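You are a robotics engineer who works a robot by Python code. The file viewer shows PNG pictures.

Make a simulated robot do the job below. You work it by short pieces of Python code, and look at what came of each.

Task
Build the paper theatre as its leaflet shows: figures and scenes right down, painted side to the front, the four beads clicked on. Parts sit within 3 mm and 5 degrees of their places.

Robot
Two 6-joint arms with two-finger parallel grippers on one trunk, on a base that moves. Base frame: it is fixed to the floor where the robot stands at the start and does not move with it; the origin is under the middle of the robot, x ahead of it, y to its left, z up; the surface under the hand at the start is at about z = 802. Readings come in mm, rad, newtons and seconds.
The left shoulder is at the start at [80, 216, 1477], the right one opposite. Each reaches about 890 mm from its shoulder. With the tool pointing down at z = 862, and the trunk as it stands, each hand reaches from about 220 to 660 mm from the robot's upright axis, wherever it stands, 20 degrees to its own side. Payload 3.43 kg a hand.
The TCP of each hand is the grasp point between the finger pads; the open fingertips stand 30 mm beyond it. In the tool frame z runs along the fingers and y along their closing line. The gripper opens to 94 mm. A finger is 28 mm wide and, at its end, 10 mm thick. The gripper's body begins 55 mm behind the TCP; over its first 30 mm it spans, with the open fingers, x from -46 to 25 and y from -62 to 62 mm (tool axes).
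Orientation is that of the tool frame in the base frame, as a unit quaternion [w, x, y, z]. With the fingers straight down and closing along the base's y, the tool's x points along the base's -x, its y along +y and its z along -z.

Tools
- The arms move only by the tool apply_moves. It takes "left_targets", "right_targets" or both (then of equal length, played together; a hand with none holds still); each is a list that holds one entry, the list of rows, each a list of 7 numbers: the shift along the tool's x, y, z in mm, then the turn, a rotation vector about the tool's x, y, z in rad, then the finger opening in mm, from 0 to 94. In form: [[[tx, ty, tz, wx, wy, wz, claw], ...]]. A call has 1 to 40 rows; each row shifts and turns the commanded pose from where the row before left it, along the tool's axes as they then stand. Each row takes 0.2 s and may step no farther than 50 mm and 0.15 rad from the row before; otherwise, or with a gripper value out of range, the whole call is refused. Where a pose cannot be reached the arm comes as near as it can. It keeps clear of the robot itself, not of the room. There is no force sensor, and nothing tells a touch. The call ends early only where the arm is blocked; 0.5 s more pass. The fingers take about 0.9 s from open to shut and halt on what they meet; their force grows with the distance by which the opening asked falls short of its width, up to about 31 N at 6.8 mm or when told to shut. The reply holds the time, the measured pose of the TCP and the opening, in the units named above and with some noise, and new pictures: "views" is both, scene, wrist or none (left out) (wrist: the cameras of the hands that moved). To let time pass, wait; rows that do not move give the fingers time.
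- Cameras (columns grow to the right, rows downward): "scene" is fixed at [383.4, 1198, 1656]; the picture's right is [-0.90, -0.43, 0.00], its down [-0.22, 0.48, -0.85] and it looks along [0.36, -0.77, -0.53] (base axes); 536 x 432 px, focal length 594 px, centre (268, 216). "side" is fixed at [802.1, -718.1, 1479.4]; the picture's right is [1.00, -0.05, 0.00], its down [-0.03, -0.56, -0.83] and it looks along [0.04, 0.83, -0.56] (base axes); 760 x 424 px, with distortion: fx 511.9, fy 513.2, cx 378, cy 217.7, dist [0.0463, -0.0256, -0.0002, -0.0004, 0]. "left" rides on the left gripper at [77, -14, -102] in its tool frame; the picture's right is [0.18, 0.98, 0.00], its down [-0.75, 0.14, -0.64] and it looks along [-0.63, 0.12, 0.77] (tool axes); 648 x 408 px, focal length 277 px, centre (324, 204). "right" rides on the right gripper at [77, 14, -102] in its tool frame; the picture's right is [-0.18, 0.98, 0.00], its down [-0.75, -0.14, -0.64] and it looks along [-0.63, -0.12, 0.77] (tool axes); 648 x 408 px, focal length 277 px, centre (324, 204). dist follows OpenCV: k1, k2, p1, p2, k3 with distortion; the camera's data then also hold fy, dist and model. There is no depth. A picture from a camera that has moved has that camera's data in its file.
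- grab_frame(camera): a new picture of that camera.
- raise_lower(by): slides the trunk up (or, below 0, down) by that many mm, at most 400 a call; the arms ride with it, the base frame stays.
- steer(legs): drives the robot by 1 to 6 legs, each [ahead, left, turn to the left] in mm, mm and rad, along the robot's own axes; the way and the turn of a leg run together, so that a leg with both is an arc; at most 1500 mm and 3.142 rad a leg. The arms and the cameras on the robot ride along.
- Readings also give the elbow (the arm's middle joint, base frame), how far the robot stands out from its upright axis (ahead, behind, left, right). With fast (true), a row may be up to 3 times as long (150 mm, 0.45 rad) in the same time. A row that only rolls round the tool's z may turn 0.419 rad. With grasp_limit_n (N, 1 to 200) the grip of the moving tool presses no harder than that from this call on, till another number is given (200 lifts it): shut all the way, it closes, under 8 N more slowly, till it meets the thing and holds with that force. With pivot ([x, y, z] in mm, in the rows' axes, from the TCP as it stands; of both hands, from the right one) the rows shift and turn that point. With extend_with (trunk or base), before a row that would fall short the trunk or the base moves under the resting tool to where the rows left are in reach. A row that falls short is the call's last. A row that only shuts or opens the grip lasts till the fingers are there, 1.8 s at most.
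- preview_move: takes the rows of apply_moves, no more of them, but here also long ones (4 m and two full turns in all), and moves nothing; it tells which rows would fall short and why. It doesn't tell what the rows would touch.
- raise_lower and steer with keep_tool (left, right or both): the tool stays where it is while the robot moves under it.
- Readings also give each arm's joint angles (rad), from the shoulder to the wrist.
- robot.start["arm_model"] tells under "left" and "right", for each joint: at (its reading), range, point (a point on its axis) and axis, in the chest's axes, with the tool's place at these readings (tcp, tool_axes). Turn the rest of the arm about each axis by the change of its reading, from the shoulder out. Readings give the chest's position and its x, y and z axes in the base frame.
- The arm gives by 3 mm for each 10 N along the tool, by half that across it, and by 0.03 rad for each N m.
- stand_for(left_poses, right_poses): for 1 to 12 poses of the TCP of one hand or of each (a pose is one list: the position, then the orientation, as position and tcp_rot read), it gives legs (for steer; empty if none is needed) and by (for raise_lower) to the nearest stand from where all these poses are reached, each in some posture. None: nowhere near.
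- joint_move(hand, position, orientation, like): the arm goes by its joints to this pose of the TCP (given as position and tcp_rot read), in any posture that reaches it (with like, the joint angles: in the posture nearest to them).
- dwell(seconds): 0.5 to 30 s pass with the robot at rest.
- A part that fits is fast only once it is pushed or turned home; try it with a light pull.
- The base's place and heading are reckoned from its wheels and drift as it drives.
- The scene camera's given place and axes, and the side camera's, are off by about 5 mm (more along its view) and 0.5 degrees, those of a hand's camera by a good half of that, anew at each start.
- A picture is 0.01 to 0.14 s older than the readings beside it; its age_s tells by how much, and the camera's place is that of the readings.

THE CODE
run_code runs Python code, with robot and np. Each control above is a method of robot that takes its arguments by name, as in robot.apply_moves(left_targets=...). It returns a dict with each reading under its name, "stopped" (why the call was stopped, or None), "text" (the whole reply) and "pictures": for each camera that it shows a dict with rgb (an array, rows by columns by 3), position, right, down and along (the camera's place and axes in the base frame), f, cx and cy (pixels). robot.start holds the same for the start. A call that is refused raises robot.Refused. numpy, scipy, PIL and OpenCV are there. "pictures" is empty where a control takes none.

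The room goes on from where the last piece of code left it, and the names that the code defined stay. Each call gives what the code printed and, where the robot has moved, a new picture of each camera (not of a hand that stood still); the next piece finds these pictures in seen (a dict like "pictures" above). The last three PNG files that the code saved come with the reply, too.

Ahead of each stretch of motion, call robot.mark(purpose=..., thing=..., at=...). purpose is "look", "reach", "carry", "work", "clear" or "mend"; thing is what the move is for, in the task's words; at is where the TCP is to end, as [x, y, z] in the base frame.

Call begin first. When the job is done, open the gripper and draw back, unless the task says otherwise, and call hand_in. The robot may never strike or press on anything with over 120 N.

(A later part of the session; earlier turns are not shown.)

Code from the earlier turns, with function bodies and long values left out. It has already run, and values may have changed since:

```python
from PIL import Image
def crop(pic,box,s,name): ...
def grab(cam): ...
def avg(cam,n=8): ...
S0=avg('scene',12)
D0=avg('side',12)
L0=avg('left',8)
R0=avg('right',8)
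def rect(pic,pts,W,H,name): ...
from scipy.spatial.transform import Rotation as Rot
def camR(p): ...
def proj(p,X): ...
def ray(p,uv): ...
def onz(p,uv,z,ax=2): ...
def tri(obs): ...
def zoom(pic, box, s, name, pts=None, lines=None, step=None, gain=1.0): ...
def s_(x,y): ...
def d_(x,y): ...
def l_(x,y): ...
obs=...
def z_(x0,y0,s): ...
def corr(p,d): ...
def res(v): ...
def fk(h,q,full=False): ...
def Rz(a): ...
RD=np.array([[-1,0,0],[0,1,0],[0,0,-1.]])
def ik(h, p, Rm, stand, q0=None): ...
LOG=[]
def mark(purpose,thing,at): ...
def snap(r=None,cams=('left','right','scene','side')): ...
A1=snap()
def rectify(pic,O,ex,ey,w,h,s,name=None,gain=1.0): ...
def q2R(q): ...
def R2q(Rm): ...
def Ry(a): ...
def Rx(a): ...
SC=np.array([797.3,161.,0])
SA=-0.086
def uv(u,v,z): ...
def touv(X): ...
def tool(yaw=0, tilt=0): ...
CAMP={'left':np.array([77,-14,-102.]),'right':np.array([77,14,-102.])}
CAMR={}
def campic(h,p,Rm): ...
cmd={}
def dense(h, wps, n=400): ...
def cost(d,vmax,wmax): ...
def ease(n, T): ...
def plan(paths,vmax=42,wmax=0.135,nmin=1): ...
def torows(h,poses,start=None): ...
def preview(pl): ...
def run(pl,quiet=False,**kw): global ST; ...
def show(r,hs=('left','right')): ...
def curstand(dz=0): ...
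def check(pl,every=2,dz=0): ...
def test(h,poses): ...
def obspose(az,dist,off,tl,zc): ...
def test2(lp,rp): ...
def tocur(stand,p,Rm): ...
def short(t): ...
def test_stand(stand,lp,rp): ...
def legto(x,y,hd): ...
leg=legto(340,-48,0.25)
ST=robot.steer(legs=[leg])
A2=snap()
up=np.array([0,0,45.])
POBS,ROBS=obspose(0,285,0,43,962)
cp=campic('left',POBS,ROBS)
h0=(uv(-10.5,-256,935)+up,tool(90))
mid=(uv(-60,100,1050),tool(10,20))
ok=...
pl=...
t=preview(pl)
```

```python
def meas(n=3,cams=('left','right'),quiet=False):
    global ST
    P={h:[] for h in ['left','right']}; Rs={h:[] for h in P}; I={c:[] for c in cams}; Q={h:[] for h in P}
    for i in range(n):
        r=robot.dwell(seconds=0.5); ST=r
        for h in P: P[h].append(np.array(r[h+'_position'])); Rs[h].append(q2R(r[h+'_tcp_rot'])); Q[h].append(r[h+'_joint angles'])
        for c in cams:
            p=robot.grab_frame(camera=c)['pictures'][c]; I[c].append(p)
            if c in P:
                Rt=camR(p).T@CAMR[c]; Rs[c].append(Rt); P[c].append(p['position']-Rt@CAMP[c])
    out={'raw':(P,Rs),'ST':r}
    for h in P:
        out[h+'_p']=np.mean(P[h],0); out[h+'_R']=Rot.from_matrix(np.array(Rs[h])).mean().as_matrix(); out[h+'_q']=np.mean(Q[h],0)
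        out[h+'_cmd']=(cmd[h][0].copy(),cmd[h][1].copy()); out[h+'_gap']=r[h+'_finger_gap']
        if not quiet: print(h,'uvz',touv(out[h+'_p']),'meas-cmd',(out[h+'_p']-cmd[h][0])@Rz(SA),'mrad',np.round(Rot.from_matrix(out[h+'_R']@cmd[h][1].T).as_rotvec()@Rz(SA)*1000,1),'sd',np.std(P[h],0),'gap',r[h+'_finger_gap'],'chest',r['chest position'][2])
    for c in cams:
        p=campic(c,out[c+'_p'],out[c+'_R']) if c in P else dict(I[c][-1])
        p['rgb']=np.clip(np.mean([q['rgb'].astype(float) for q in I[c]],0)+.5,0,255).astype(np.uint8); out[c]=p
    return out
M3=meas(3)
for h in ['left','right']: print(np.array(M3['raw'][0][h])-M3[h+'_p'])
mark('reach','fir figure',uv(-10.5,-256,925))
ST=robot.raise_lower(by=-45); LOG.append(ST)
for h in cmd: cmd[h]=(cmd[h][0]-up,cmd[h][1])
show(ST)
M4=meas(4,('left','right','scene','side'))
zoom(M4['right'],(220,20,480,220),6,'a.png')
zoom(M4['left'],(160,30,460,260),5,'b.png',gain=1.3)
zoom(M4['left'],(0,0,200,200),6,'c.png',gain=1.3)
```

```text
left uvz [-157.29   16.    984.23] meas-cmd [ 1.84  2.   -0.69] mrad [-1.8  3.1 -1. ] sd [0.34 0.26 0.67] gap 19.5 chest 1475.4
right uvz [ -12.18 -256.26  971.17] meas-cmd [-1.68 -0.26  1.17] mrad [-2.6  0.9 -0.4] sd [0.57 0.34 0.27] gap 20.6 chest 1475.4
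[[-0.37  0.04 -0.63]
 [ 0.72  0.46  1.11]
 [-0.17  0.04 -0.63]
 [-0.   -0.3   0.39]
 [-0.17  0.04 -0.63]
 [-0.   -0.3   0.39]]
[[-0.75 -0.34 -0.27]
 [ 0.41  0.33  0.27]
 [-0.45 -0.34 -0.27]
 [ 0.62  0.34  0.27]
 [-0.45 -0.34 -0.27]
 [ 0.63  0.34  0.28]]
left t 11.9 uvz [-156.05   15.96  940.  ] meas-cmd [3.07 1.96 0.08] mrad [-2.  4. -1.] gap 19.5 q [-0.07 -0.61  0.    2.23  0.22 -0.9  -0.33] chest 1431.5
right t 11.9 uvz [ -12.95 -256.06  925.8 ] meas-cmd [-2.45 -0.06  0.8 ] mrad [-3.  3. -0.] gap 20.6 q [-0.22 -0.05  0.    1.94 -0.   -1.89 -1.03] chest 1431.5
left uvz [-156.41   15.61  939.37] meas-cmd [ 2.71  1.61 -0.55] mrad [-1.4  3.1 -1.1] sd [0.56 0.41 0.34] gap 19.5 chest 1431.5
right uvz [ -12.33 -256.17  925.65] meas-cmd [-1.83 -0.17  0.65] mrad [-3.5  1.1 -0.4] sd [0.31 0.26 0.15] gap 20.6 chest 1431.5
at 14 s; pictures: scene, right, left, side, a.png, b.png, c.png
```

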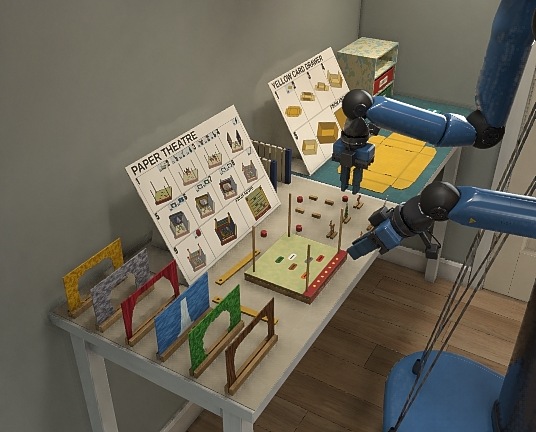

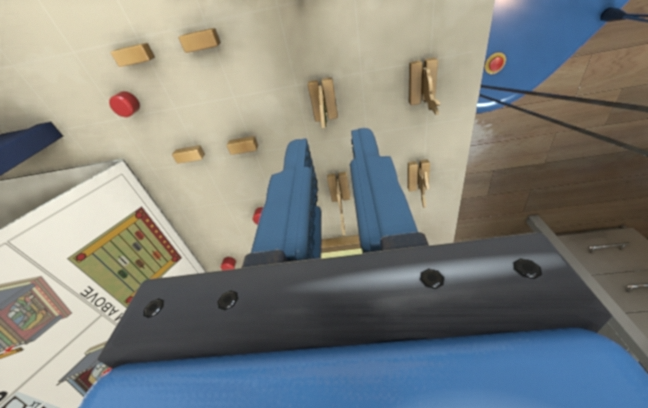

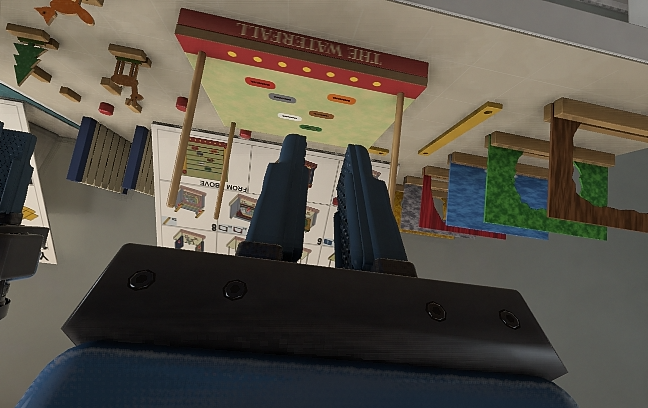

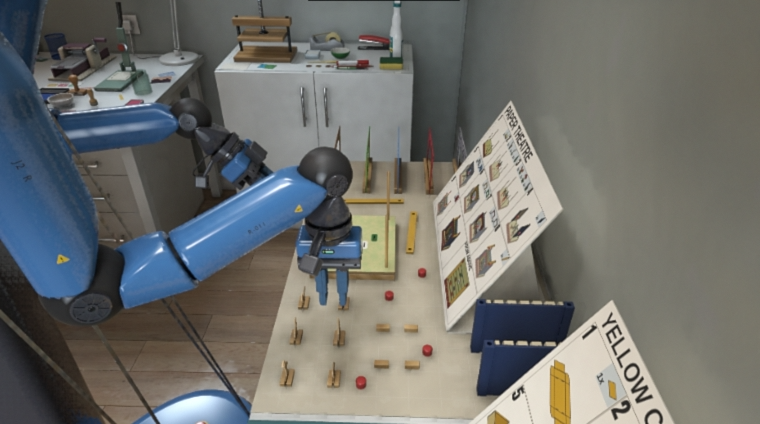

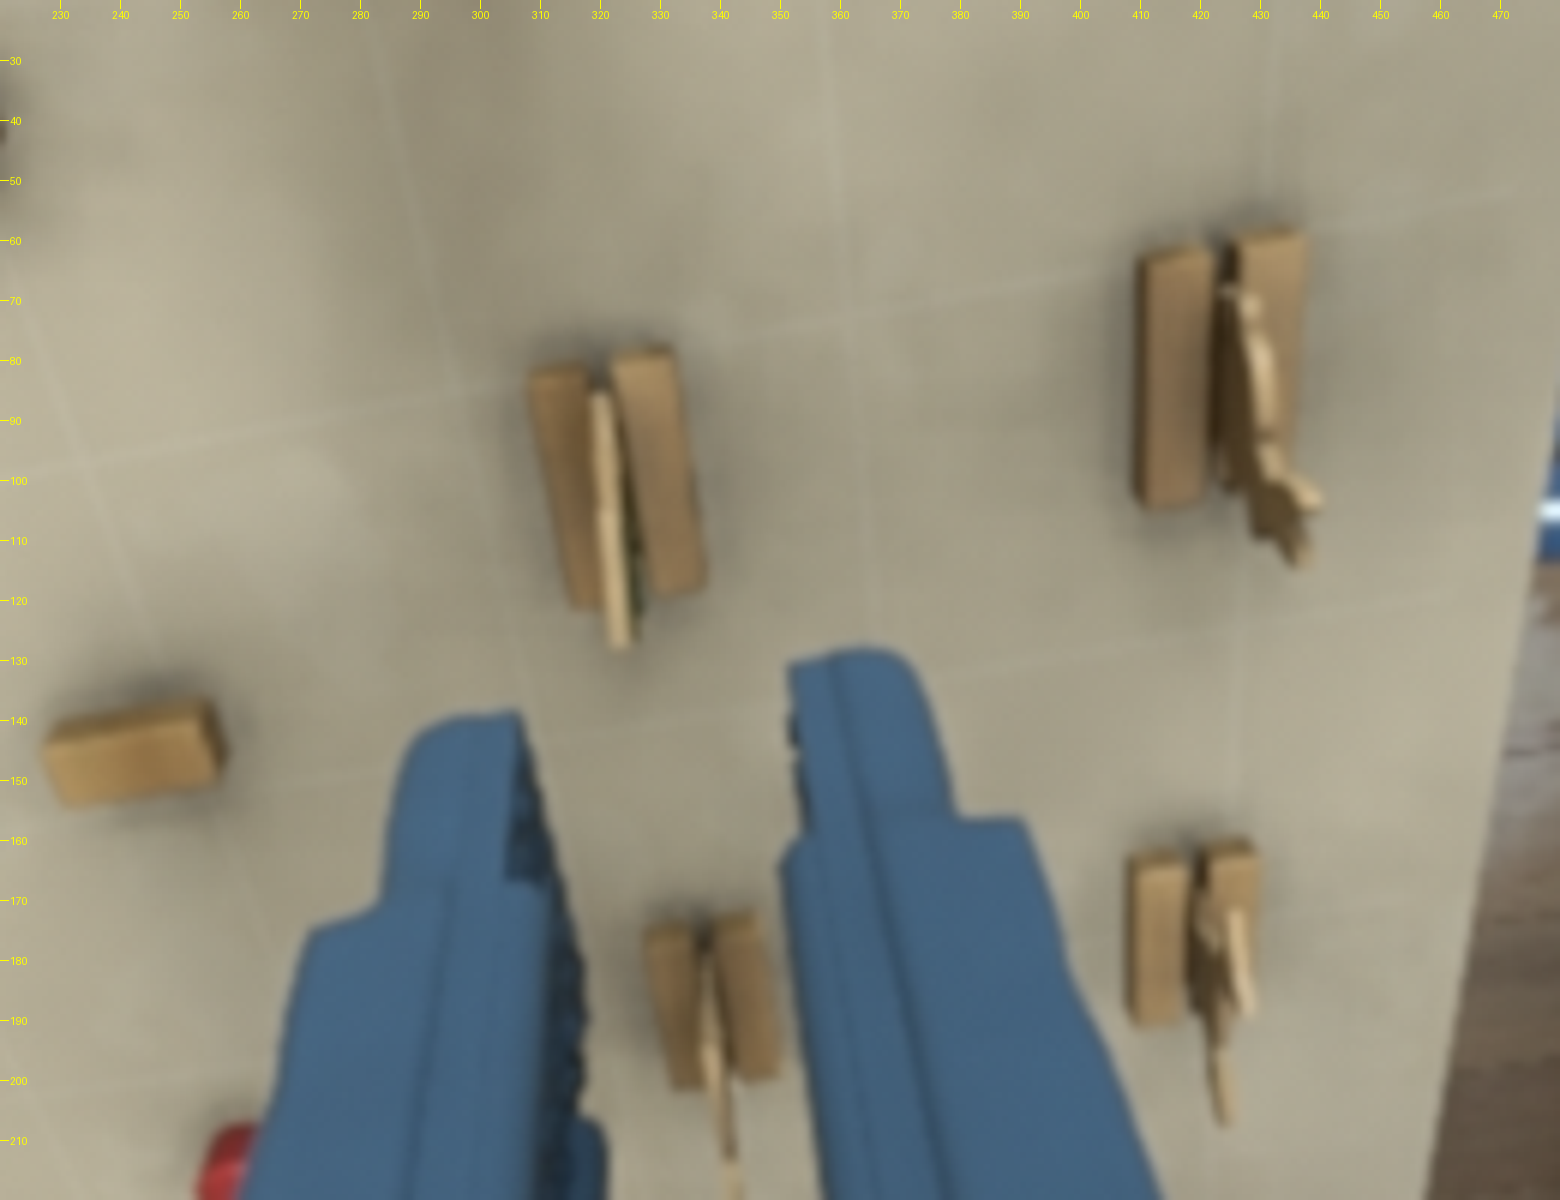

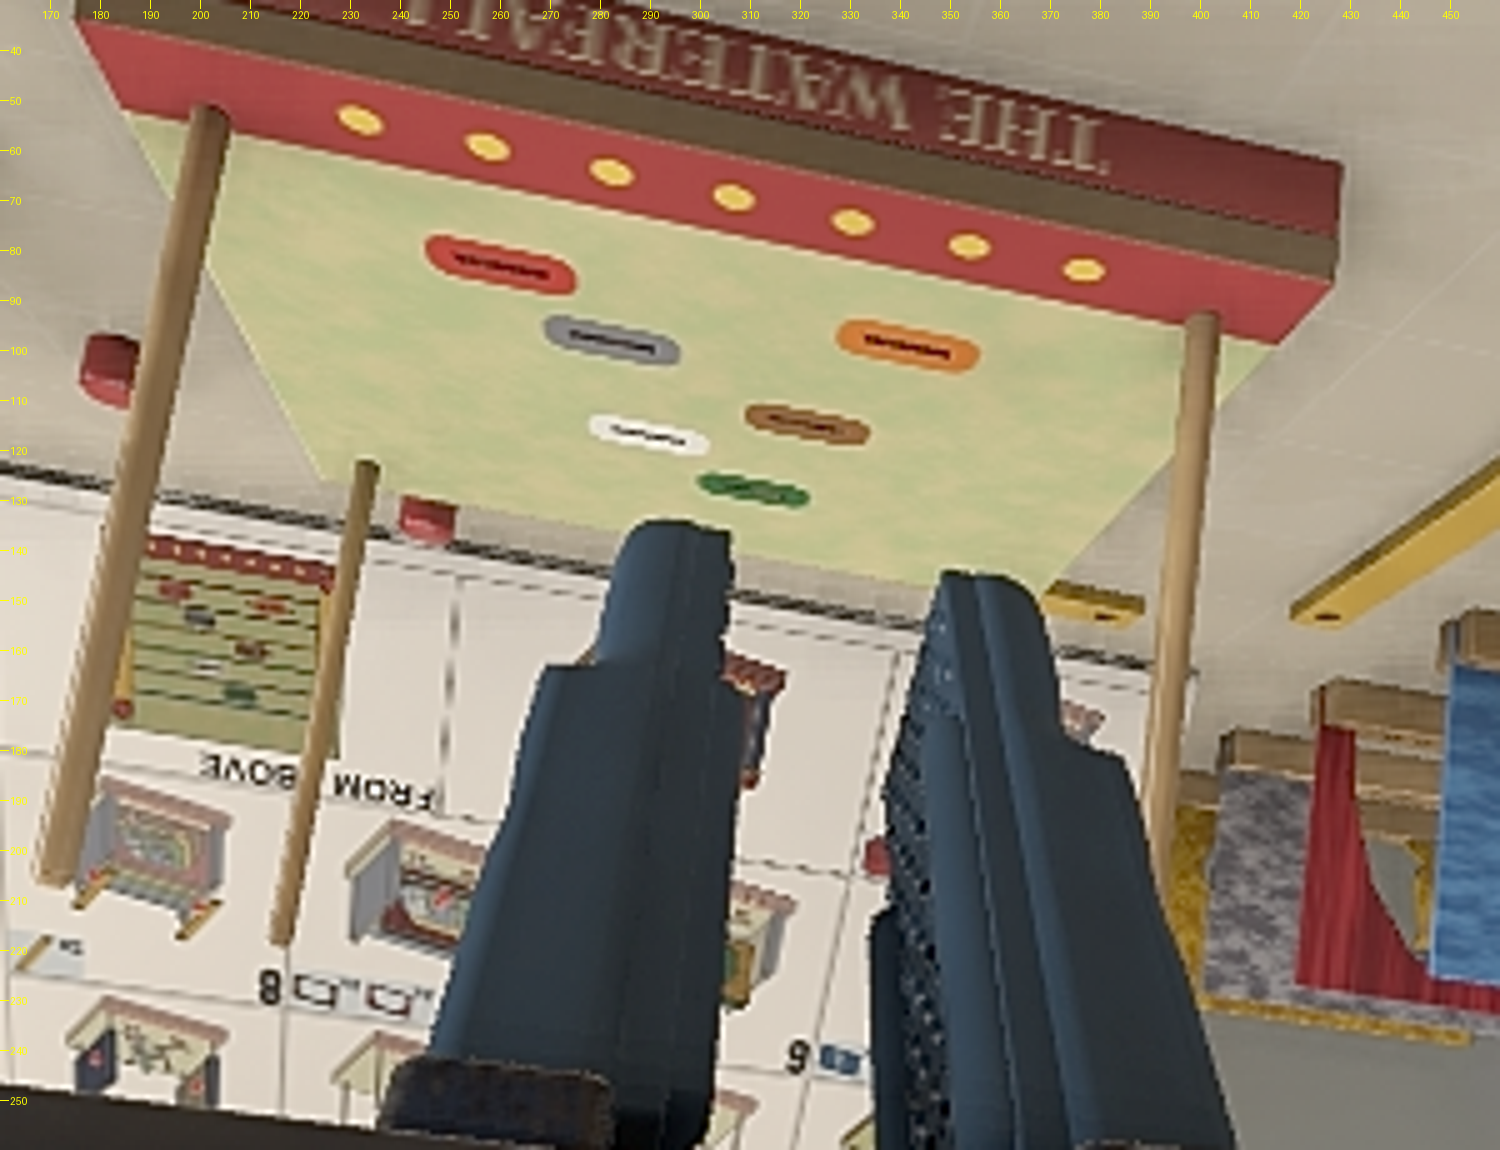

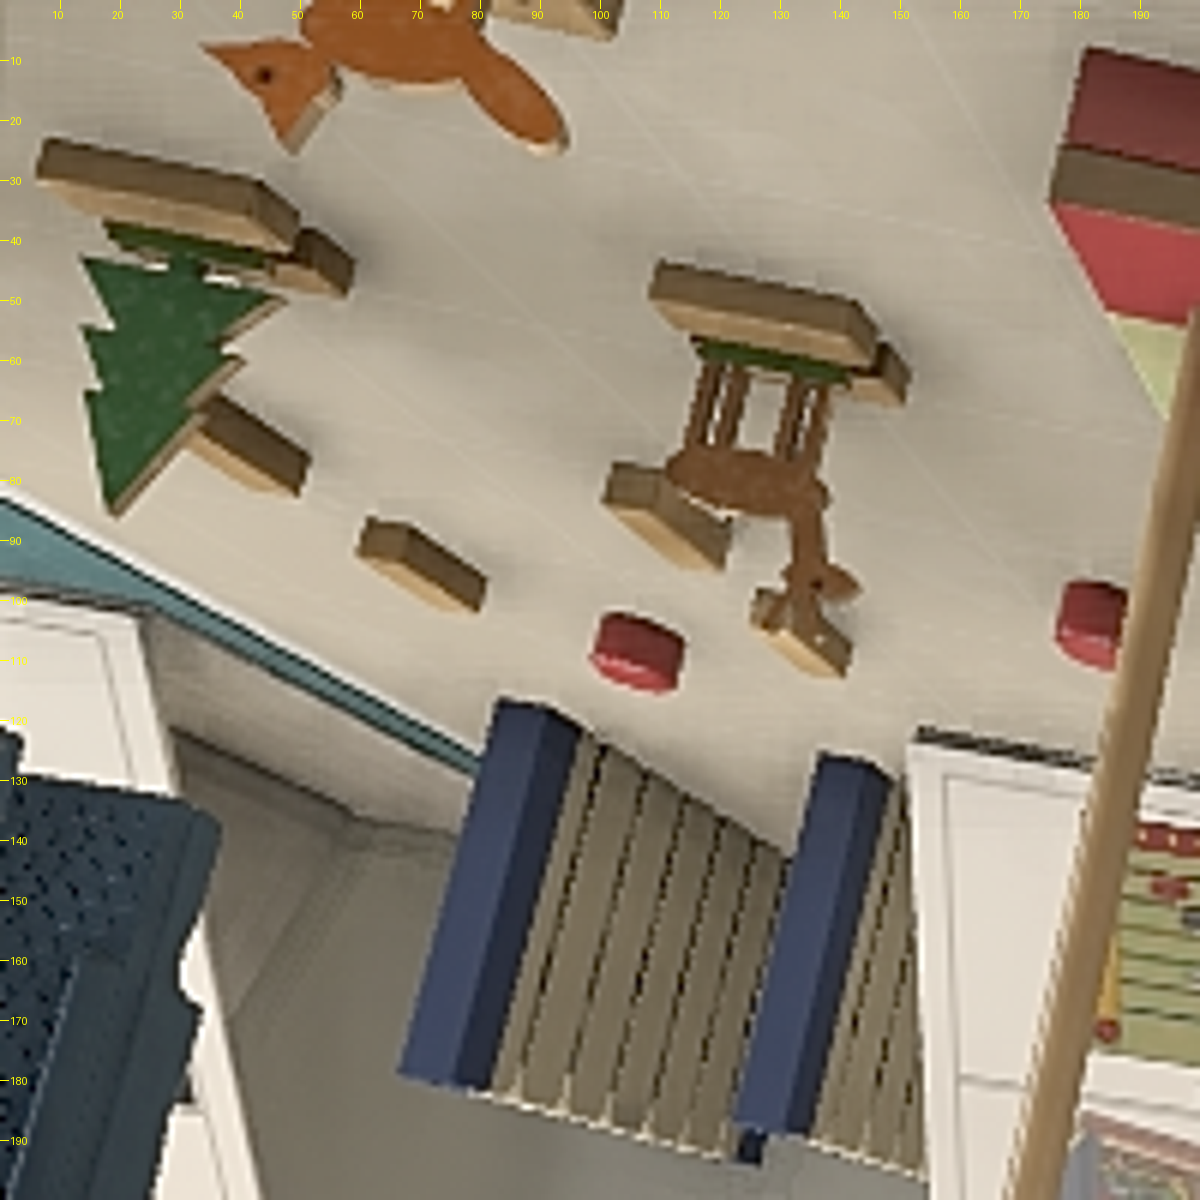

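```python
def montage(ims,name,cols=None):
    cols=cols or len(ims); w=max(i.width for i in ims); h=max(i.height for i in ims); rows=(len(ims)+cols-1)//cols
    M=Image.new('RGB',(w*cols,h*rows))
    for k,i in enumerate(ims): M.paste(i,((k%cols)*w,(k//cols)*h))
    M.save(name)
montage([zoom(R0,(190,140,270,220),8,None,gain=1.5),zoom(R0,(415,105,495,185),8,None,gain=1.5),zoom(M4['right'],(260,120,340,200),8,None,gain=1.5),zoom(M4['right'],(330,115,410,195),8,None,gain=1.5)],'a.png',2)
montage([zoom(A1['left'],(160,110,240,190),8,None,gain=1.8),zoom(A1['left'],(395,145,475,225),8,None,gain=1.8),zoom(M4['left'],(250,120,330,200),8,None,gain=1.8),zoom(M4['left'],(325,130,405,210),8,None,gain=1.8)],'b.png',2)
zoom(M3['right'],(130,10,440,200),5,'c.png')
```

```text
at 14 s; pictures: a.png, b.png, c.png
```

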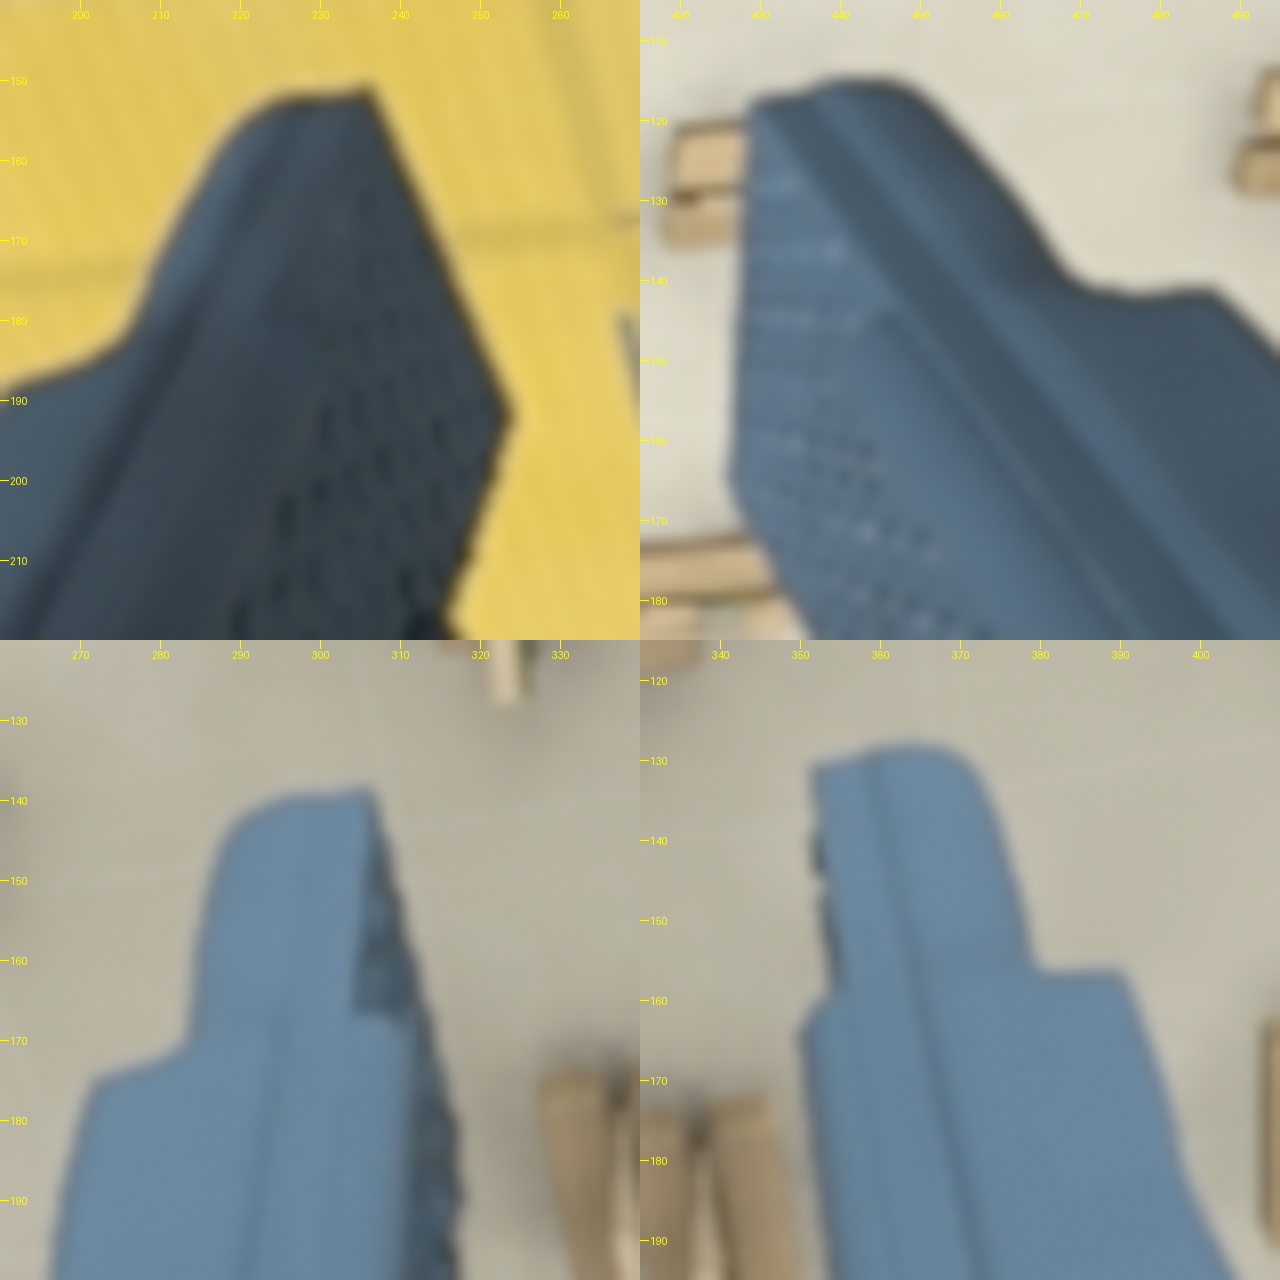

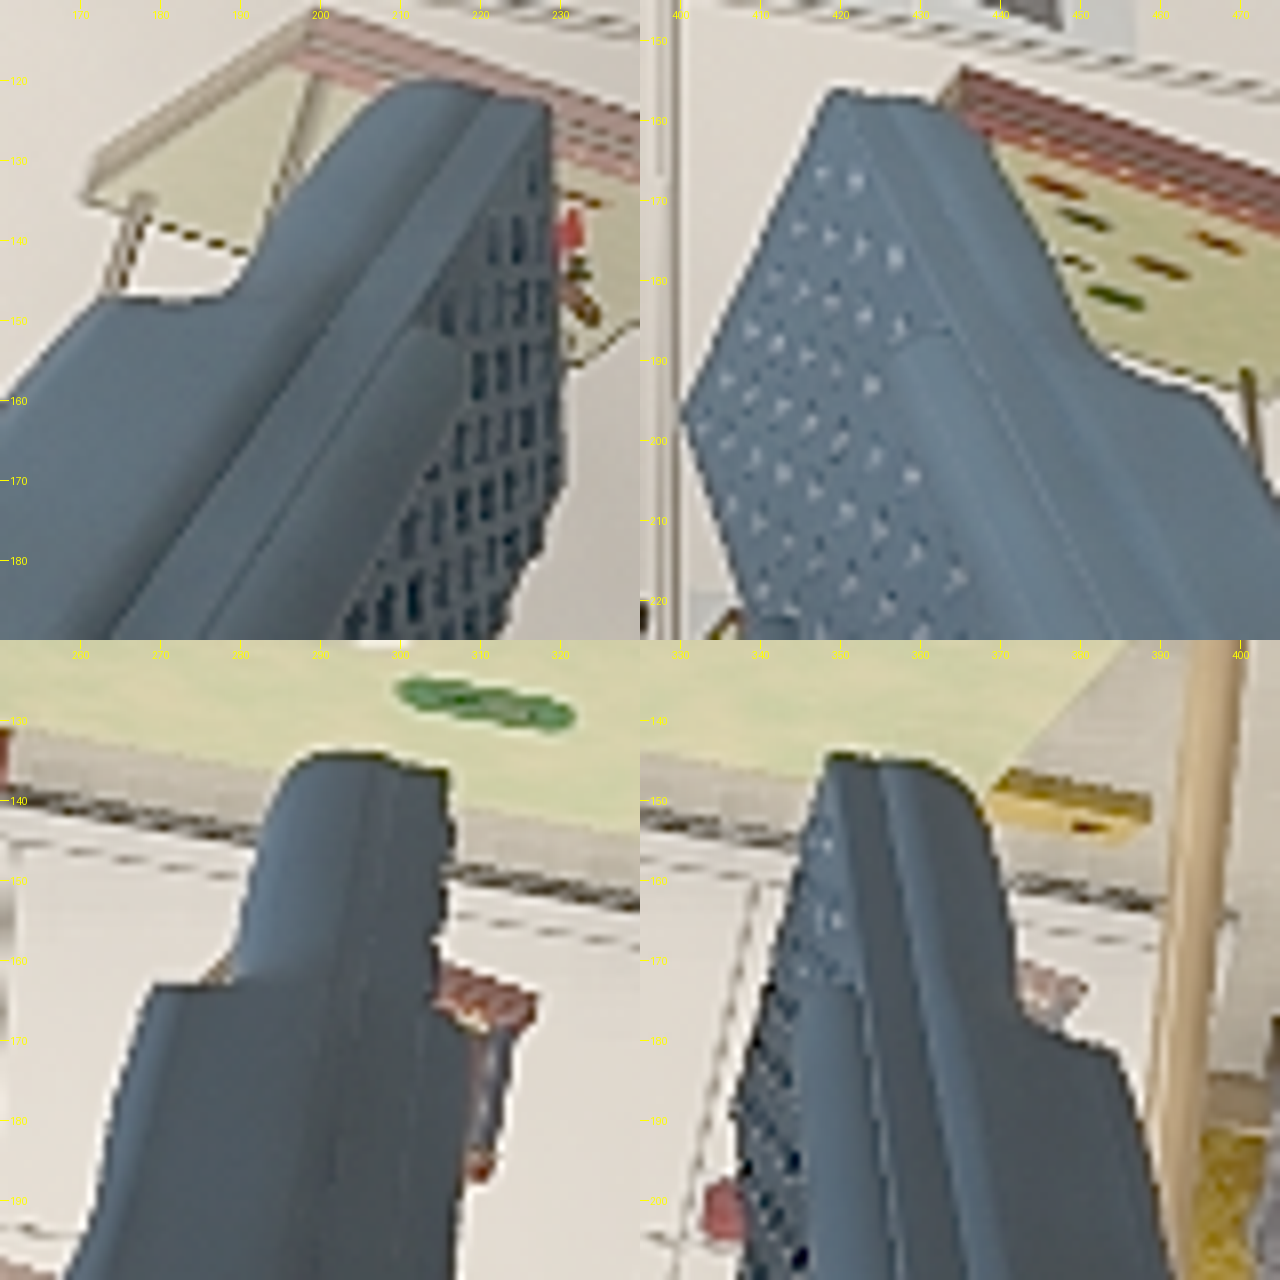

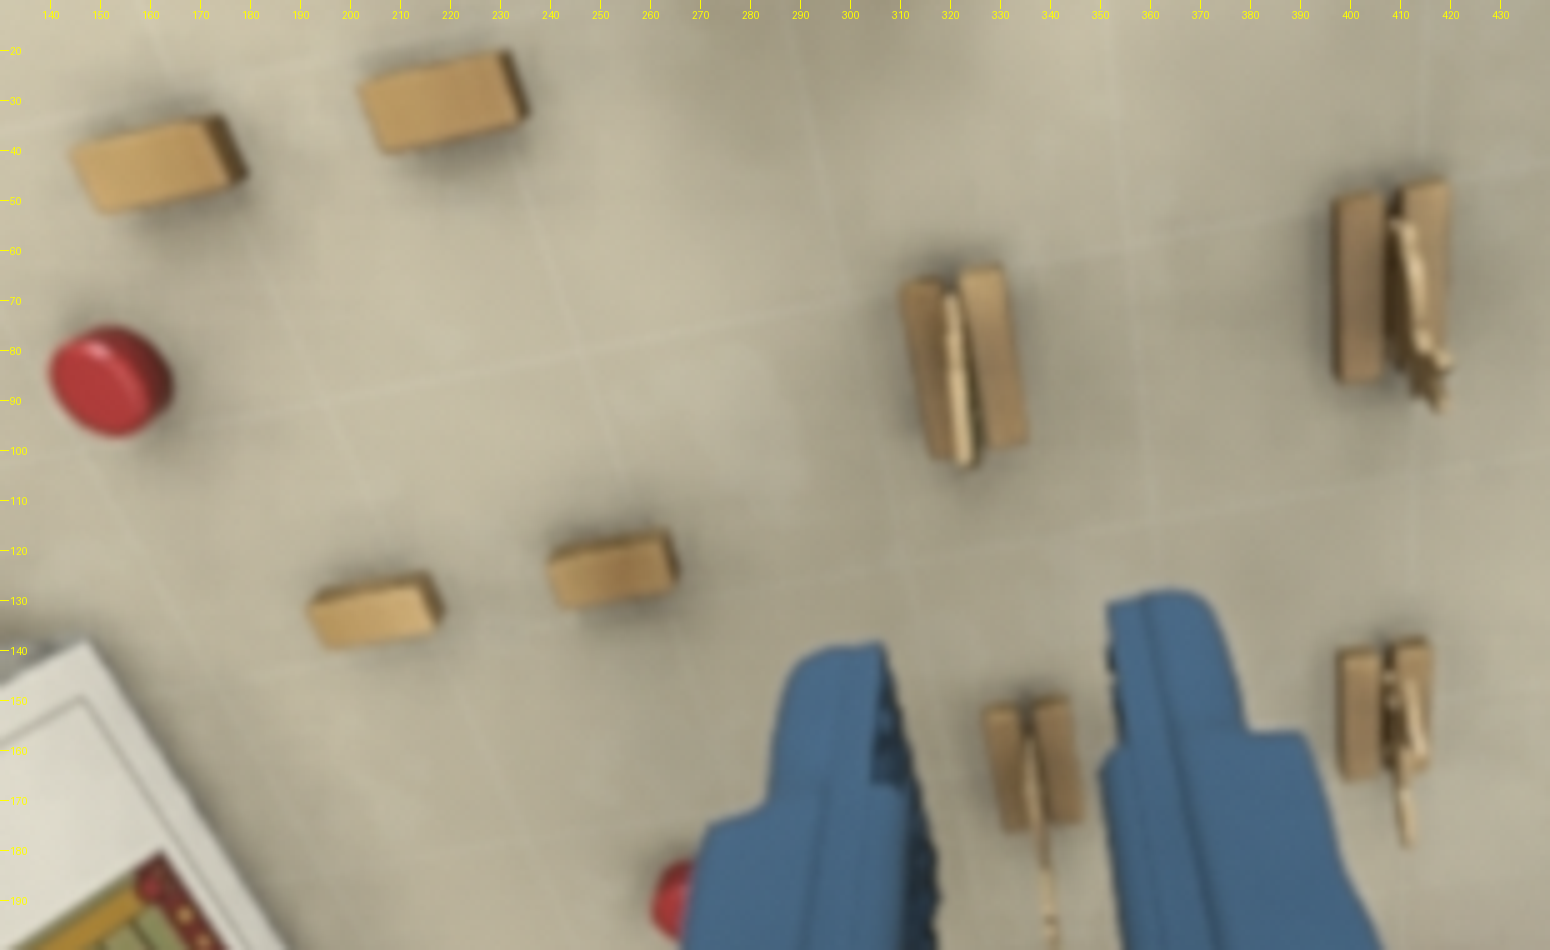

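```python
from scipy import ndimage as ndi
from scipy.sparse import lil_matrix
# ---- general bundle adjustment; world = reading frame of the present stand
PIC={}; OBS={}; FING=[]
def addpic(name,pic,cam,stand,sp=0.6,sr=0.0015): PIC[name]=dict(pic=pic,cam=cam,stand=stand,sp=sp,sr=sr)
def addobs(name,d,s=0.35):
    for k,u in d.items(): OBS[(name,k)]=(np.array(u,float),s)
addpic('S',S0,'scene',0); addpic('D',D0,'side',0); addpic('L',L0,'left',0); addpic('R',R0,'right',0)
for nm,M in [('M3',M3),('M4',M4)]:
    for h in ['left','right']: addpic(nm+h[0],M[h],h,2)
addpic('A2l',A2['left'],'left',2); addpic('A2r',A2['right'],'right',2); addpic('A1l',A1['left'],'left',1); addpic('A1r',A1['right'],'right',1)
for k,o in obs.items():
    for c,u in o.items(): addobs(c,{k:u},0.45)
f=z_(220,20,6)
addobs('M4r',{'fir_nl':f(527,372),'fir_fl':f(572,610),'fir_nr':f(676,350),'fir_fr':f(709,587),'rab_nl':f(1147,259),'rab_fl':f(1146,511),'rab_nr':f(1308,234),
 'deer_nl':f(643,935),'deer_fl':f(672,1092),'deer_nr':f(757,920),'deer_fr':f(781,1080),'fox_nl':f(1135,867),'fox_fl':f(1133,1028),'fox_nr':f(1261,852),'blk1':f(131,764)},0.45)
f=z_(130,10,5)
addobs('M3r',{'fir_nl':f(900,285),'fir_fl':f(931,460),'fir_nr':f(1003,268),'fir_fr':f(1029,444),'rab_nl':f(1340,201),'rab_fl':f(1341,385),'rab_nr':f(1450,181),
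 'deer_nl':f(982,712),'deer_fl':f(1004,831),'deer_nr':f(1069,701),'deer_fr':f(1084,822),'fox_nl':f(1343,657),'fox_fl':f(1342,780),'fox_nr':f(1432,645),'blk1':f(609,575),'blk2':f(438,104),'blk3':f(151,168),'bead3':f(110,381)},0.45)
f=z_(0,0,6)
addobs('M4l',{'fir_nr':f(36,176),'fir_fr':f(252,219),'fir_fl':f(346,297),'deer_nr':f(648,295),'deer_fr':f(850,332),'deer_fl':f(902,407),'fir_tip':f(113,519),'c_FR':f(1050,203),'bead3':f(637,652)},0.45)
f=z_(160,30,5)
addobs('M4l',{'c_FL':f(1334,282),'c_BR':f(323,478),'bot_FR':f(210,116),'bot_FL':f(1202,321),'bot_BR':f(367,466),'top_FR':f(54,880),'top_BR':f(282,941),'railB_h2':f(1327,617),'railA_h2':f(1103,617)},0.45)
FING=[('right',94.1,-1,'near',(236.5,150.3)),('right',94.1,-1,'far',(254.5,192.0)),('right',94.1,1,'near',(428.5,117.3)),('right',94.1,1,'far',(425.8,165.5)),
('right',20.6,-1,'near',(306.7,138.0)),('right',20.6,1,'near',(351.0,130.6)),('right',20.6,-1,'step',(271.3,175.3)),('right',20.6,1,'step',(390.6,156.2)),('right',94.1,1,'step',(487.2,141.0)),
('left',94.4,-1,'near',(228.7,122.8)),('left',94.4,-1,'far',(231.2,170.3)),('left',94.4,1,'near',(418.8,155.8)),('left',94.4,1,'far',(400.0,196.8)),
('left',19.5,-1,'near',(306.2,136.2)),('left',19.5,1,'near',(348.6,143.8)),('left',19.5,-1,'step',(268.8,163.0)),('left',19.5,1,'step',(384.5,181.5)),('left',94.4,-1,'step',(173.0,146.8)),('left',94.4,1,'step',(466,194.8))]
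PAR={}
def pget(k,n,init=None):
    if k not in PAR: PAR[k]=np.zeros(n) if init is None else np.array(init,float)
    return PAR[k]
def handcam(h,p,Rm,he=None):
    he=PAR['he_'+h] if he is None else he
    M=CAMR[h]@Rot.from_rotvec(he[3:]).as_matrix().T@Rm.T
    return {'position':p+Rm@(CAMP[h]+he[:3]),'right':M[0],'down':M[1],'along':M[2],'f':277.1,'cx':324.,'cy':204.}
def toolof(h,pic):
    Rt=camR(pic).T@CAMR[h]; return pic['position']-Rt@CAMP[h],Rt
def piccam(name,P=None):
    P=P or PAR; e=PIC[name]; pic=e['pic']; d=P['pic_'+name]
    if e['cam'] in CAMP:
        p,Rt=toolof(e['cam'],pic); p=p+d[:3]; Rt=Rot.from_rotvec(d[3:]).as_matrix()@Rt
        q=handcam(e['cam'],p,Rt,P['he_'+e['cam']])
    else: q=corr(pic,d)
    if e['stand']!=CURS:
        s=P['st_%d'%e['stand']]; Rs=Rz(s[2]); q=dict(q)
        q['position']=SC+Rs@(q['position']-SC)+[s[0],s[1],0]
        for k in ['right','down','along']: q[k]=Rs@q[k]
    q['rgb']=pic['rgb']; return q
CURS=2
EXTRA=[]   # (list of parameter keys, function(P)->residuals)
def solve(verbose=True,thr=1.0):
    blocks=[]
    pget('he_left',6); pget('he_right',6); pget('fing',6,[13,0,30,14,15,10])
    for h in CAMP: blocks.append((['he_'+h],lambda P,h=h:P['he_'+h]/np.array([2.5]*3+[.005]*3)))
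    blocks.append((['fing'],lambda P:(P['fing']-[13,0,30,14,15,10])/[1.5,1,.7,1,5,5]))
    for s in set(e['stand'] for e in PIC.values())-{CURS}:
        pget('st_%d'%s,3); blocks.append((['st_%d'%s],lambda P,s=s:P['st_%d'%s]/[8,8,.01]))
    pts={}
    for (n,k),(u,s) in OBS.items(): pts.setdefault(k,[]).append(n)
    for n,e in PIC.items(): pget('pic_'+n,6)
    for k,ns in pts.items():
        if 'X_'+k not in PAR and len(ns)>=2: PAR['X_'+k]=tri([(piccam(n),OBS[(n,k)][0]) for n in ns])[0]
    for n,e in PIC.items():
        sg=np.array([e['sp']]*3+[e['sr']]*3) if e['cam'] in CAMP else np.array([5]*3+[.009]*3)
        blocks.append((['pic_'+n],lambda P,n=n,sg=sg:P['pic_'+n]/sg))
        ks=[k for (m,k) in OBS if m==n and 'X_'+k in PAR]
        if not ks: continue
        U=np.array([OBS[(n,k)][0] for k in ks]); Sg=np.array([OBS[(n,k)][1] for k in ks])[:,None]
        dep=['pic_'+n]+(['he_'+e['cam']] if e['cam'] in CAMP else [])+(['st_%d'%e['stand']] if e['stand']!=CURS else [])
        blocks.append((dep,lambda P,n=n,ks=ks,U=U,Sg=Sg:((proj(piccam(n,P),[P['X_'+k] for k in ks])-U)/Sg).ravel(),ks,n))
    def fres(P):
        fx,c,fz,sx,sc,sz=P['fing']; cams={h:handcam(h,np.zeros(3),np.eye(3),P['he_'+h]) for h in CAMP}; r=[]
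        for h,g,sg,kind,u in FING:
            X={'near':[fx,sg*(g/2+c),fz],'far':[-fx,sg*(g/2+c),fz],'step':[sx,sg*(g/2+sc),sz]}[kind]
            r+=list((proj(cams[h],X)[0]-u)/(0.4 if kind!='step' else 0.8))
        return np.array(r)
    blocks.append((['fing','he_left','he_right'],fres)); blocks+=EXTRA
    keys=[]
    for b in blocks:
        for k in b[0]+(['X_'+k for k in b[2]] if len(b)>2 else []):
            if k not in keys: keys.append(k)
    off={}; N=0
    for k in keys: off[k]=N; N+=len(PAR[k])
    for it in range(8):
        H=np.zeros((N,N)); g=np.zeros(N); tot=0
        for b in blocks:
            r=b[1](PAR); J=np.zeros((len(r),N)); cols=[]
            for k in b[0]:
                for i in range(len(PAR[k])):
                    P=dict(PAR); P[k]=PAR[k].copy(); P[k][i]+=1e-5; J[:,off[k]+i]=(b[1](P)-r)/1e-5; cols.append(off[k]+i)
            w=np.ones(len(r))
            if len(b)>2:
                for i in range(3):
                    P=dict(PAR)
                    for k in b[2]: P['X_'+k]=PAR['X_'+k]+np.eye(3)[i]*1e-4
                    dr=(b[1](P)-r)/1e-4
                    for j,k in enumerate(b[2]): J[2*j:2*j+2,off['X_'+k]+i]=dr[2*j:2*j+2]; cols.append(off['X_'+k]+i)
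                w=1/np.sqrt(1+(r/2)**2)
            cols=np.array(sorted(set(cols))); Jc=J[:,cols]
            H[np.ix_(cols,cols)]+=Jc.T@(Jc*w[:,None]); g[cols]+=Jc.T@(w*r); tot+=(w*r*r).sum()
        dx=-np.linalg.solve(H+1e-6*np.eye(N),g)
        for k in keys: PAR[k]=PAR[k]+dx[off[k]:off[k]+len(PAR[k])]
        if np.abs(dx).max()<0.01: break
    Cv=np.linalg.inv(H+1e-6*np.eye(N)); global SD; SD={k:np.sqrt(np.diag(Cv))[off[k]:off[k]+len(PAR[k])] for k in keys}
    if verbose:
        print('cost',round(tot,1),'n',N,'it',it)
        for k in ['he_left','he_right']: print(k,PAR[k][:3],PAR[k][3:]*1000,'sd',SD[k][:3],SD[k][3:]*1000)
        print('fing',PAR['fing'],'res',np.abs(fres(PAR)).max())
        for k in keys:
            if k.startswith('st_'): print(k,PAR[k][:2],PAR[k][2]*1000)
        for b in blocks:
            if len(b)>2:
                r=b[1](PAR).reshape(-1,2)*np.array([OBS[(b[3],k)][1] for k in b[2]])[:,None]; e=np.linalg.norm(r,axis=1)
                print(b[3],len(e),'rms',round(float(np.sqrt((e**2).mean())),2),'d',PAR['pic_'+b[3]][:3],PAR['pic_'+b[3]][3:]*1000,[(k,round(float(x),1)) for k,x in zip(b[2],e) if x>thr])
solve()
def X(k): return PAR['X_'+k]
for k in sorted(k for k in PAR if k.startswith('X_')): print(k[2:],touv(PAR[k]),SD.get(k))
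```

```text
cost 90.2 n 270 it 4
he_left [-0.56  1.16  5.3 ] [ 7.13 -1.26  0.49] sd [0.42 0.31 0.65] [1.84 2.64 1.48]
he_right [-2.45 -4.9   5.05] [ 1.19 -1.18  0.52] sd [0.43 0.33 0.69] [2.04 2.82 1.59]
fing [13.66  0.9  29.67 13.88 14.68  0.3 ] res 1.2859011039121526
st_0 [ 3.72 -2.09] -6.130746014545894
st_1 [0. 0.] 0.0
S 42 rms 0.21 d [-1.63  0.51 -0.17] [5.65 6.41 5.69] []
D 44 rms 0.23 d [-2.17  5.96 -1.53] [-4.45 -0.94 -0.73] []
L 24 rms 0.34 d [-0.2   0.23  0.23] [-0.58  0.37 -0.4 ] [('blk1', 1.0)]
R 6 rms 0.32 d [ 0.27 -0.33  0.06] [-0.18 -0.57 -0.82] []
M3r 18 rms 0.22 d [-0.37 -0.14 -0.44] [-0.21  0.38  0.05] []
M4l 18 rms 0.33 d [ 0.2  -0.02  0.38] [ 0.29 -0.65  0.38] []
M4r 15 rms 0.33 d [ 0.14  0.17 -0.2 ] [-0.14  0.11  0.1 ] []
bead1 [144.2  -83.68 810.67] [1.06 0.91 1.33]
bead2 [  78.62 -152.02  809.98] [0.99 1.24 1.38]
bead3 [ 143.61 -282.7   810.28] [0.89 0.64 1.18]
bead4 [  36.42 -349.97  810.41] [0.88 0.7  1.15]
bl_L [ 98.03 391.42 911.97] [1.85 1.59 1.69]
blk1 [  68.08 -231.61  811.01] [0.68 0.6  1.09]
blk2 [  67.49 -311.51  811.1 ] [0.73 0.58 1.16]
blk3 [ 117.33 -311.76  810.88] [0.87 0.62 1.21]
bot_BL [ 74.14  79.71 825.2 ] [1.19 0.94 1.33]
bot_BR [ 72.37 -85.66 825.57] [0.9  0.69 1.07]
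bot_FL [-61.93  80.81 824.92] [1.05 0.7  1.03]
bot_FR [-63.22 -84.83 824.58] [0.9  0.67 0.96]
br_L [-59.24 391.68 911.5 ] [1.77 1.58 1.62]
br_R [-59.68 226.15 912.48] [1.42 1.48 1.36]
c_BL [ 91.    94.83 825.19] [1.23 0.97 1.35]
c_BR [  88.5  -100.08  824.6 ] [0.92 0.71 1.1 ]
c_FL [-78.39  96.27 824.05] [1.06 0.73 1.03]
c_FR [-79.54 -99.25 824.14] [0.78 0.64 0.95]
deer_fl [   2.98 -157.24  809.83] [0.59 0.63 0.92]
deer_fr [ -15.26 -156.37  809.25] [0.58 0.63 0.9 ]
deer_nl [   2.94 -184.53  803.75] [1.24 4.26 7.05]
deer_nr [ -15.28 -186.62  808.8 ] [0.55 0.61 0.91]
fir_fl [   2.11 -241.7   809.8 ] [0.54 0.56 0.98]
fir_fr [ -16.15 -241.23  809.84] [0.52 0.56 0.94]
fir_nl [   2.22 -270.14  802.28] [ 1.45  2.75 11.13]
fir_nr [ -16.3  -270.98  809.47] [0.52 0.54 0.98]
fir_tip [  -6.45 -256.88  855.99] [0.77 0.76 0.97]
fox_fl [ -70.81 -159.9   814.21] [1.09 4.6  6.02]
fox_nl [ -72.71 -185.09  807.04] [1.24 4.24 6.65]
fox_nr [ -90.11 -186.22  810.07] [1.63 4.1  6.33]
gn_L [ 20.61 391.18 911.8 ] [1.8  1.57 1.64]
gn_R [ 19.77 225.3  911.71] [1.45 1.46 1.39]
gy_L [259.84 388.47 912.13] [1.98 1.69 1.9 ]
lf_BL [182.57 179.67 813.12] [1.51 1.47 1.63]
lf_BR [ 180.09 -237.58  810.14] [1.08 1.26 1.55]
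lf_TL [ 330.55  179.59 1068.99] [1.67 1.74 1.7 ]
lf_TR [ 328.38 -239.48 1068.4 ] [1.48 1.63 1.59]
rab_fl [ -72.36 -241.77  811.92] [1.52 3.08 7.53]
rab_nl [ -74.34 -269.22  802.97] [1.99 2.68 9.58]
rab_nr [ -90.27 -270.97  812.01] [2.26 2.31 7.94]
railA_h1 [121.61  -6.15 809.11] [1.08 0.86 1.26]
railA_h2 [133.43 128.99 809.7 ] [1.31 0.92 1.32]
railB_h1 [-34.62 183.07 808.93] [1.46 1.33 1.87]
railB_h2 [100.89 187.01 809.65] [1.34 0.98 1.3 ]
rd_L [179.78 389.76 912.11] [1.91 1.63 1.78]
rd_R [179.04 224.2  913.05] [1.56 1.53 1.57]
slot_brown [  5.6   19.14 825.42] [1.03 0.83 1.24]
slot_gray [-14.73 -22.25 825.33] [0.96 0.8  1.21]
slot_green [ 45.08  11.07 825.61] [1.06 0.85 1.26]
slot_orange [-34.32  33.31 825.41] [1.11 0.89 1.46]
slot_red [-34.85 -42.25 825.36] [0.91 0.79 1.19]
slot_white [ 25.11 -14.73 825.46] [1.   0.82 1.23]
top_BL [ 73.47  80.34 948.71] [1.22 1.4  1.27]
top_BR [ 72.35 -85.21 947.91] [1.04 0.75 0.99]
top_FL [-61.88  80.86 947.8 ] [1.08 0.81 1.07]
top_FR [-63.38 -84.4  947.63] [0.99 0.7  0.78]
w1_front [ 223.57 -273.82  913.99] [1.18 1.34 1.51]
w2_front [ 223.41 -357.97  913.56] [1.16 0.96 1.3 ]
at 14 s; pictures: none, as the robot has not moved
```

```python
def patch(cam,Xc,hu,hv,s=4):
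    # rectified patch on the horizontal plane through Xc; columns along u, rows along v
    eu=Rz(SA)[:,0]; ev=Rz(SA)[:,1]
    return rectify(cam,np.array(Xc)-hu*eu-hv*ev,eu,ev,2*hu,2*hv,s).astype(float)
def blob(cam,Xc,kind):
    hu,hv=(9,17) if kind=='ring' else (5.5,6)
    Xc=np.array(Xc,float); s=4
    for it in range(3):
        q=proj(cam,[Xc+Rz(SA)@[a*hu,b*hv,0] for a in(-1,1) for b in(-1,1)])
        if q[:,0].min()<1 or q[:,1].min()<1 or q[:,0].max()>cam['rgb'].shape[1]-1 or q[:,1].max()>cam['rgb'].shape[0]-1: return None
        a=patch(cam,Xc,hu,hv,s); bd=np.concatenate([a[:3].reshape(-1,3),a[-3:].reshape(-1,3),a[:,:3].reshape(-1,3),a[:,-3:].reshape(-1,3)])
        bg=np.median(bd,0); d=np.linalg.norm(a-bg,axis=2)
        H_,W_=d.shape; yy,xx=np.mgrid[:H_,:W_]; uu=(xx+.5)/s-hu; vv=(yy+.5)/s-hv
        if kind=='ring':
            rr=np.hypot(uu,np.maximum(np.abs(vv)-7,0)); core=(rr>2.8)&(rr<4.2)
        else: rr=np.hypot(uu,vv); core=rr<1.5
        col=np.median(a[core],0); t=((a-bg)@(col-bg))/((col-bg)@(col-bg)+1e-6)
        if kind=='ring': t=np.where(rr<3,1,t)
        w=np.clip((t-.25)/.5,0,1); lab,n=ndi.label(w>0.02); w=w*(lab==lab[H_//2,W_//2])
        if w.sum()<10: return None
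        Xc=Xc+Rz(SA)@[(w*uu).sum()/w.sum(),(w*vv).sum()/w.sum(),0]
    edge=max(w[:2].max(),w[-2:].max(),w[:,:2].max(),w[:,-2:].max())
    return proj(cam,Xc)[0],w.sum()/s/s,edge,Xc
SL=['green','white','brown','gray','red','orange']
zt=825.3
c=piccam('M4l'); f=z_(160,30,5)
for i,u in enumerate([(361,120),(488,147),(612,172),(734,197),(853,222),(970,246),(1084,269)]): PAR['X_dot%d'%i]=onz(c,f(*u),zt)
def autostage(n,skip=(),s=0.2,verbose=True):
    c=piccam(n); o={}
    for k in ['slot_'+a for a in SL]+['dot%d'%i for i in range(7)]:
        if k in skip or k[5:] in skip: continue
        ring=k[0]=='s'; b=blob(c,X(k),'ring' if ring else 'dot')
        if b is None: continue
        good=b[2]<.3 and ((150<b[1]<290) if ring else (14<b[1]<42))
        if verbose: print(' ',n,k,round(b[1]),round(b[2],2),(b[3]-X(k))@Rz(SA),'' if good else 'REJ')
        if good: o[k]=b[0]
    addobs(n,o,s); return o
autostage('M4l'); autostage('M3l'); autostage('L'); autostage('D',skip=['dot%d'%i for i in range(7)],s=.25); autostage('S',skip=['gray','orange']+['dot%d'%i for i in range(7)],s=.25)
```

```text
M4l slot_green 320 0.0 [-1.04  0.51  0.  ] REJ
  M4l slot_white 326 0.0 [-1.07  0.61  0.  ] REJ
  M4l slot_brown 334 0.0 [-1.23  0.68  0.  ] REJ
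  M4l slot_gray 339 0.0 [-1.25  0.43  0.  ] REJ
  M4l slot_red 335 0.0 [-1.32  0.8   0.  ] REJ
  M4l slot_orange 340 0.0 [-1.24  0.81  0.  ] REJ
  M4l dot0 31 0.0 [ 0.14 -0.09  0.  ] 
  M4l dot1 31 0.0 [ 0.02 -0.    0.  ] 
  M4l dot2 32 0.0 [ 0.16 -0.02  0.  ] 
  M4l dot3 32 0.0 [ 0.25 -0.01  0.  ] 
  M4l dot4 31 0.0 [0.18 0.02 0.  ] 
  M4l dot5 31 0.0 [ 0.19 -0.05  0.  ] 
  M4l dot6 32 0.0 [0.38 0.13 0.  ] 
  M3l slot_green 331 0.0 [-1.74  0.59  0.  ] REJ
  M3l slot_white 323 0.0 [-1.64  0.85  0.  ] REJ
  M3l slot_brown 336 0.0 [-1.88  0.92  0.  ] REJ
  M3l slot_gray 337 0.0 [-1.75  0.71  0.  ] REJ
  M3l slot_red 333 0.0 [-1.82  0.92  0.  ] REJ
  M3l slot_orange 337 0.0 [-1.77  1.03  0.  ] REJ
  M3l dot1 31 0.0 [-0.46  0.13  0.  ] 
  M3l dot2 31 0.0 [-0.32  0.18  0.  ] 
  M3l dot3 30 0.0 [-0.23  0.21  0.  ] 
  M3l dot4 31 0.0 [-0.34  0.26  0.  ] 
  M3l dot5 31 0.0 [-0.24  0.25  0.  ] 
  M3l dot6 31 0.0 [-0.04  0.41  0.  ] 
  L slot_green 339 0.0 [0.46 0.44 0.  ] REJ
  L slot_white 325 0.0 [0.4 0.4 0. ] REJ
  L slot_brown 339 0.0 [0.21 0.51 0.  ] REJ
  L slot_gray 341 0.0 [0.32 0.26 0.  ] REJ
  L slot_red 337 0.0 [0.38 0.39 0.  ] REJ
  L slot_orange 340 0.0 [0.22 0.59 0.  ] REJ
  L dot0 29 0.0 [ 1.83 -0.69  0.  ] 
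  L dot1 31 0.0 [ 1.77 -0.57  0.  ] 
  L dot2 29 0.0 [ 1.83 -0.53  0.  ] 
  L dot3 30 0.0 [ 1.8  -0.39  0.  ] 
  L dot4 29 0.0 [ 1.77 -0.32  0.  ] 
  L dot5 31 0.0 [ 1.72 -0.35  0.  ] 
  L dot6 29 0.0 [ 1.83 -0.12  0.  ] 
  D slot_green 301 0.0 [ 0.16 -0.53  0.  ] REJ
  D slot_white 349 0.0 [ 0.09 -0.48  0.  ] REJ
  D slot_brown 297 0.0 [ 0.01 -0.48  0.  ] REJ
  D slot_gray 311 0.0 [ 0.   -0.28  0.  ] REJ
  D slot_red 300 0.0 [ 0.12 -0.28  0.  ] REJ
  D slot_orange 298 0.0 [ 0.24 -0.38  0.  ] REJ
  S slot_green 318 0.0 [0.07 0.63 0.  ] REJ
  S slot_white 328 0.0 [-0.08  0.6   0.  ] REJ
  S slot_brown 323 0.0 [-0.24  0.5   0.  ] REJ
  S slot_red 329 0.0 [-0.17  0.77  0.  ] REJ
at 14 s; pictures: none, as the robot has not moved
```

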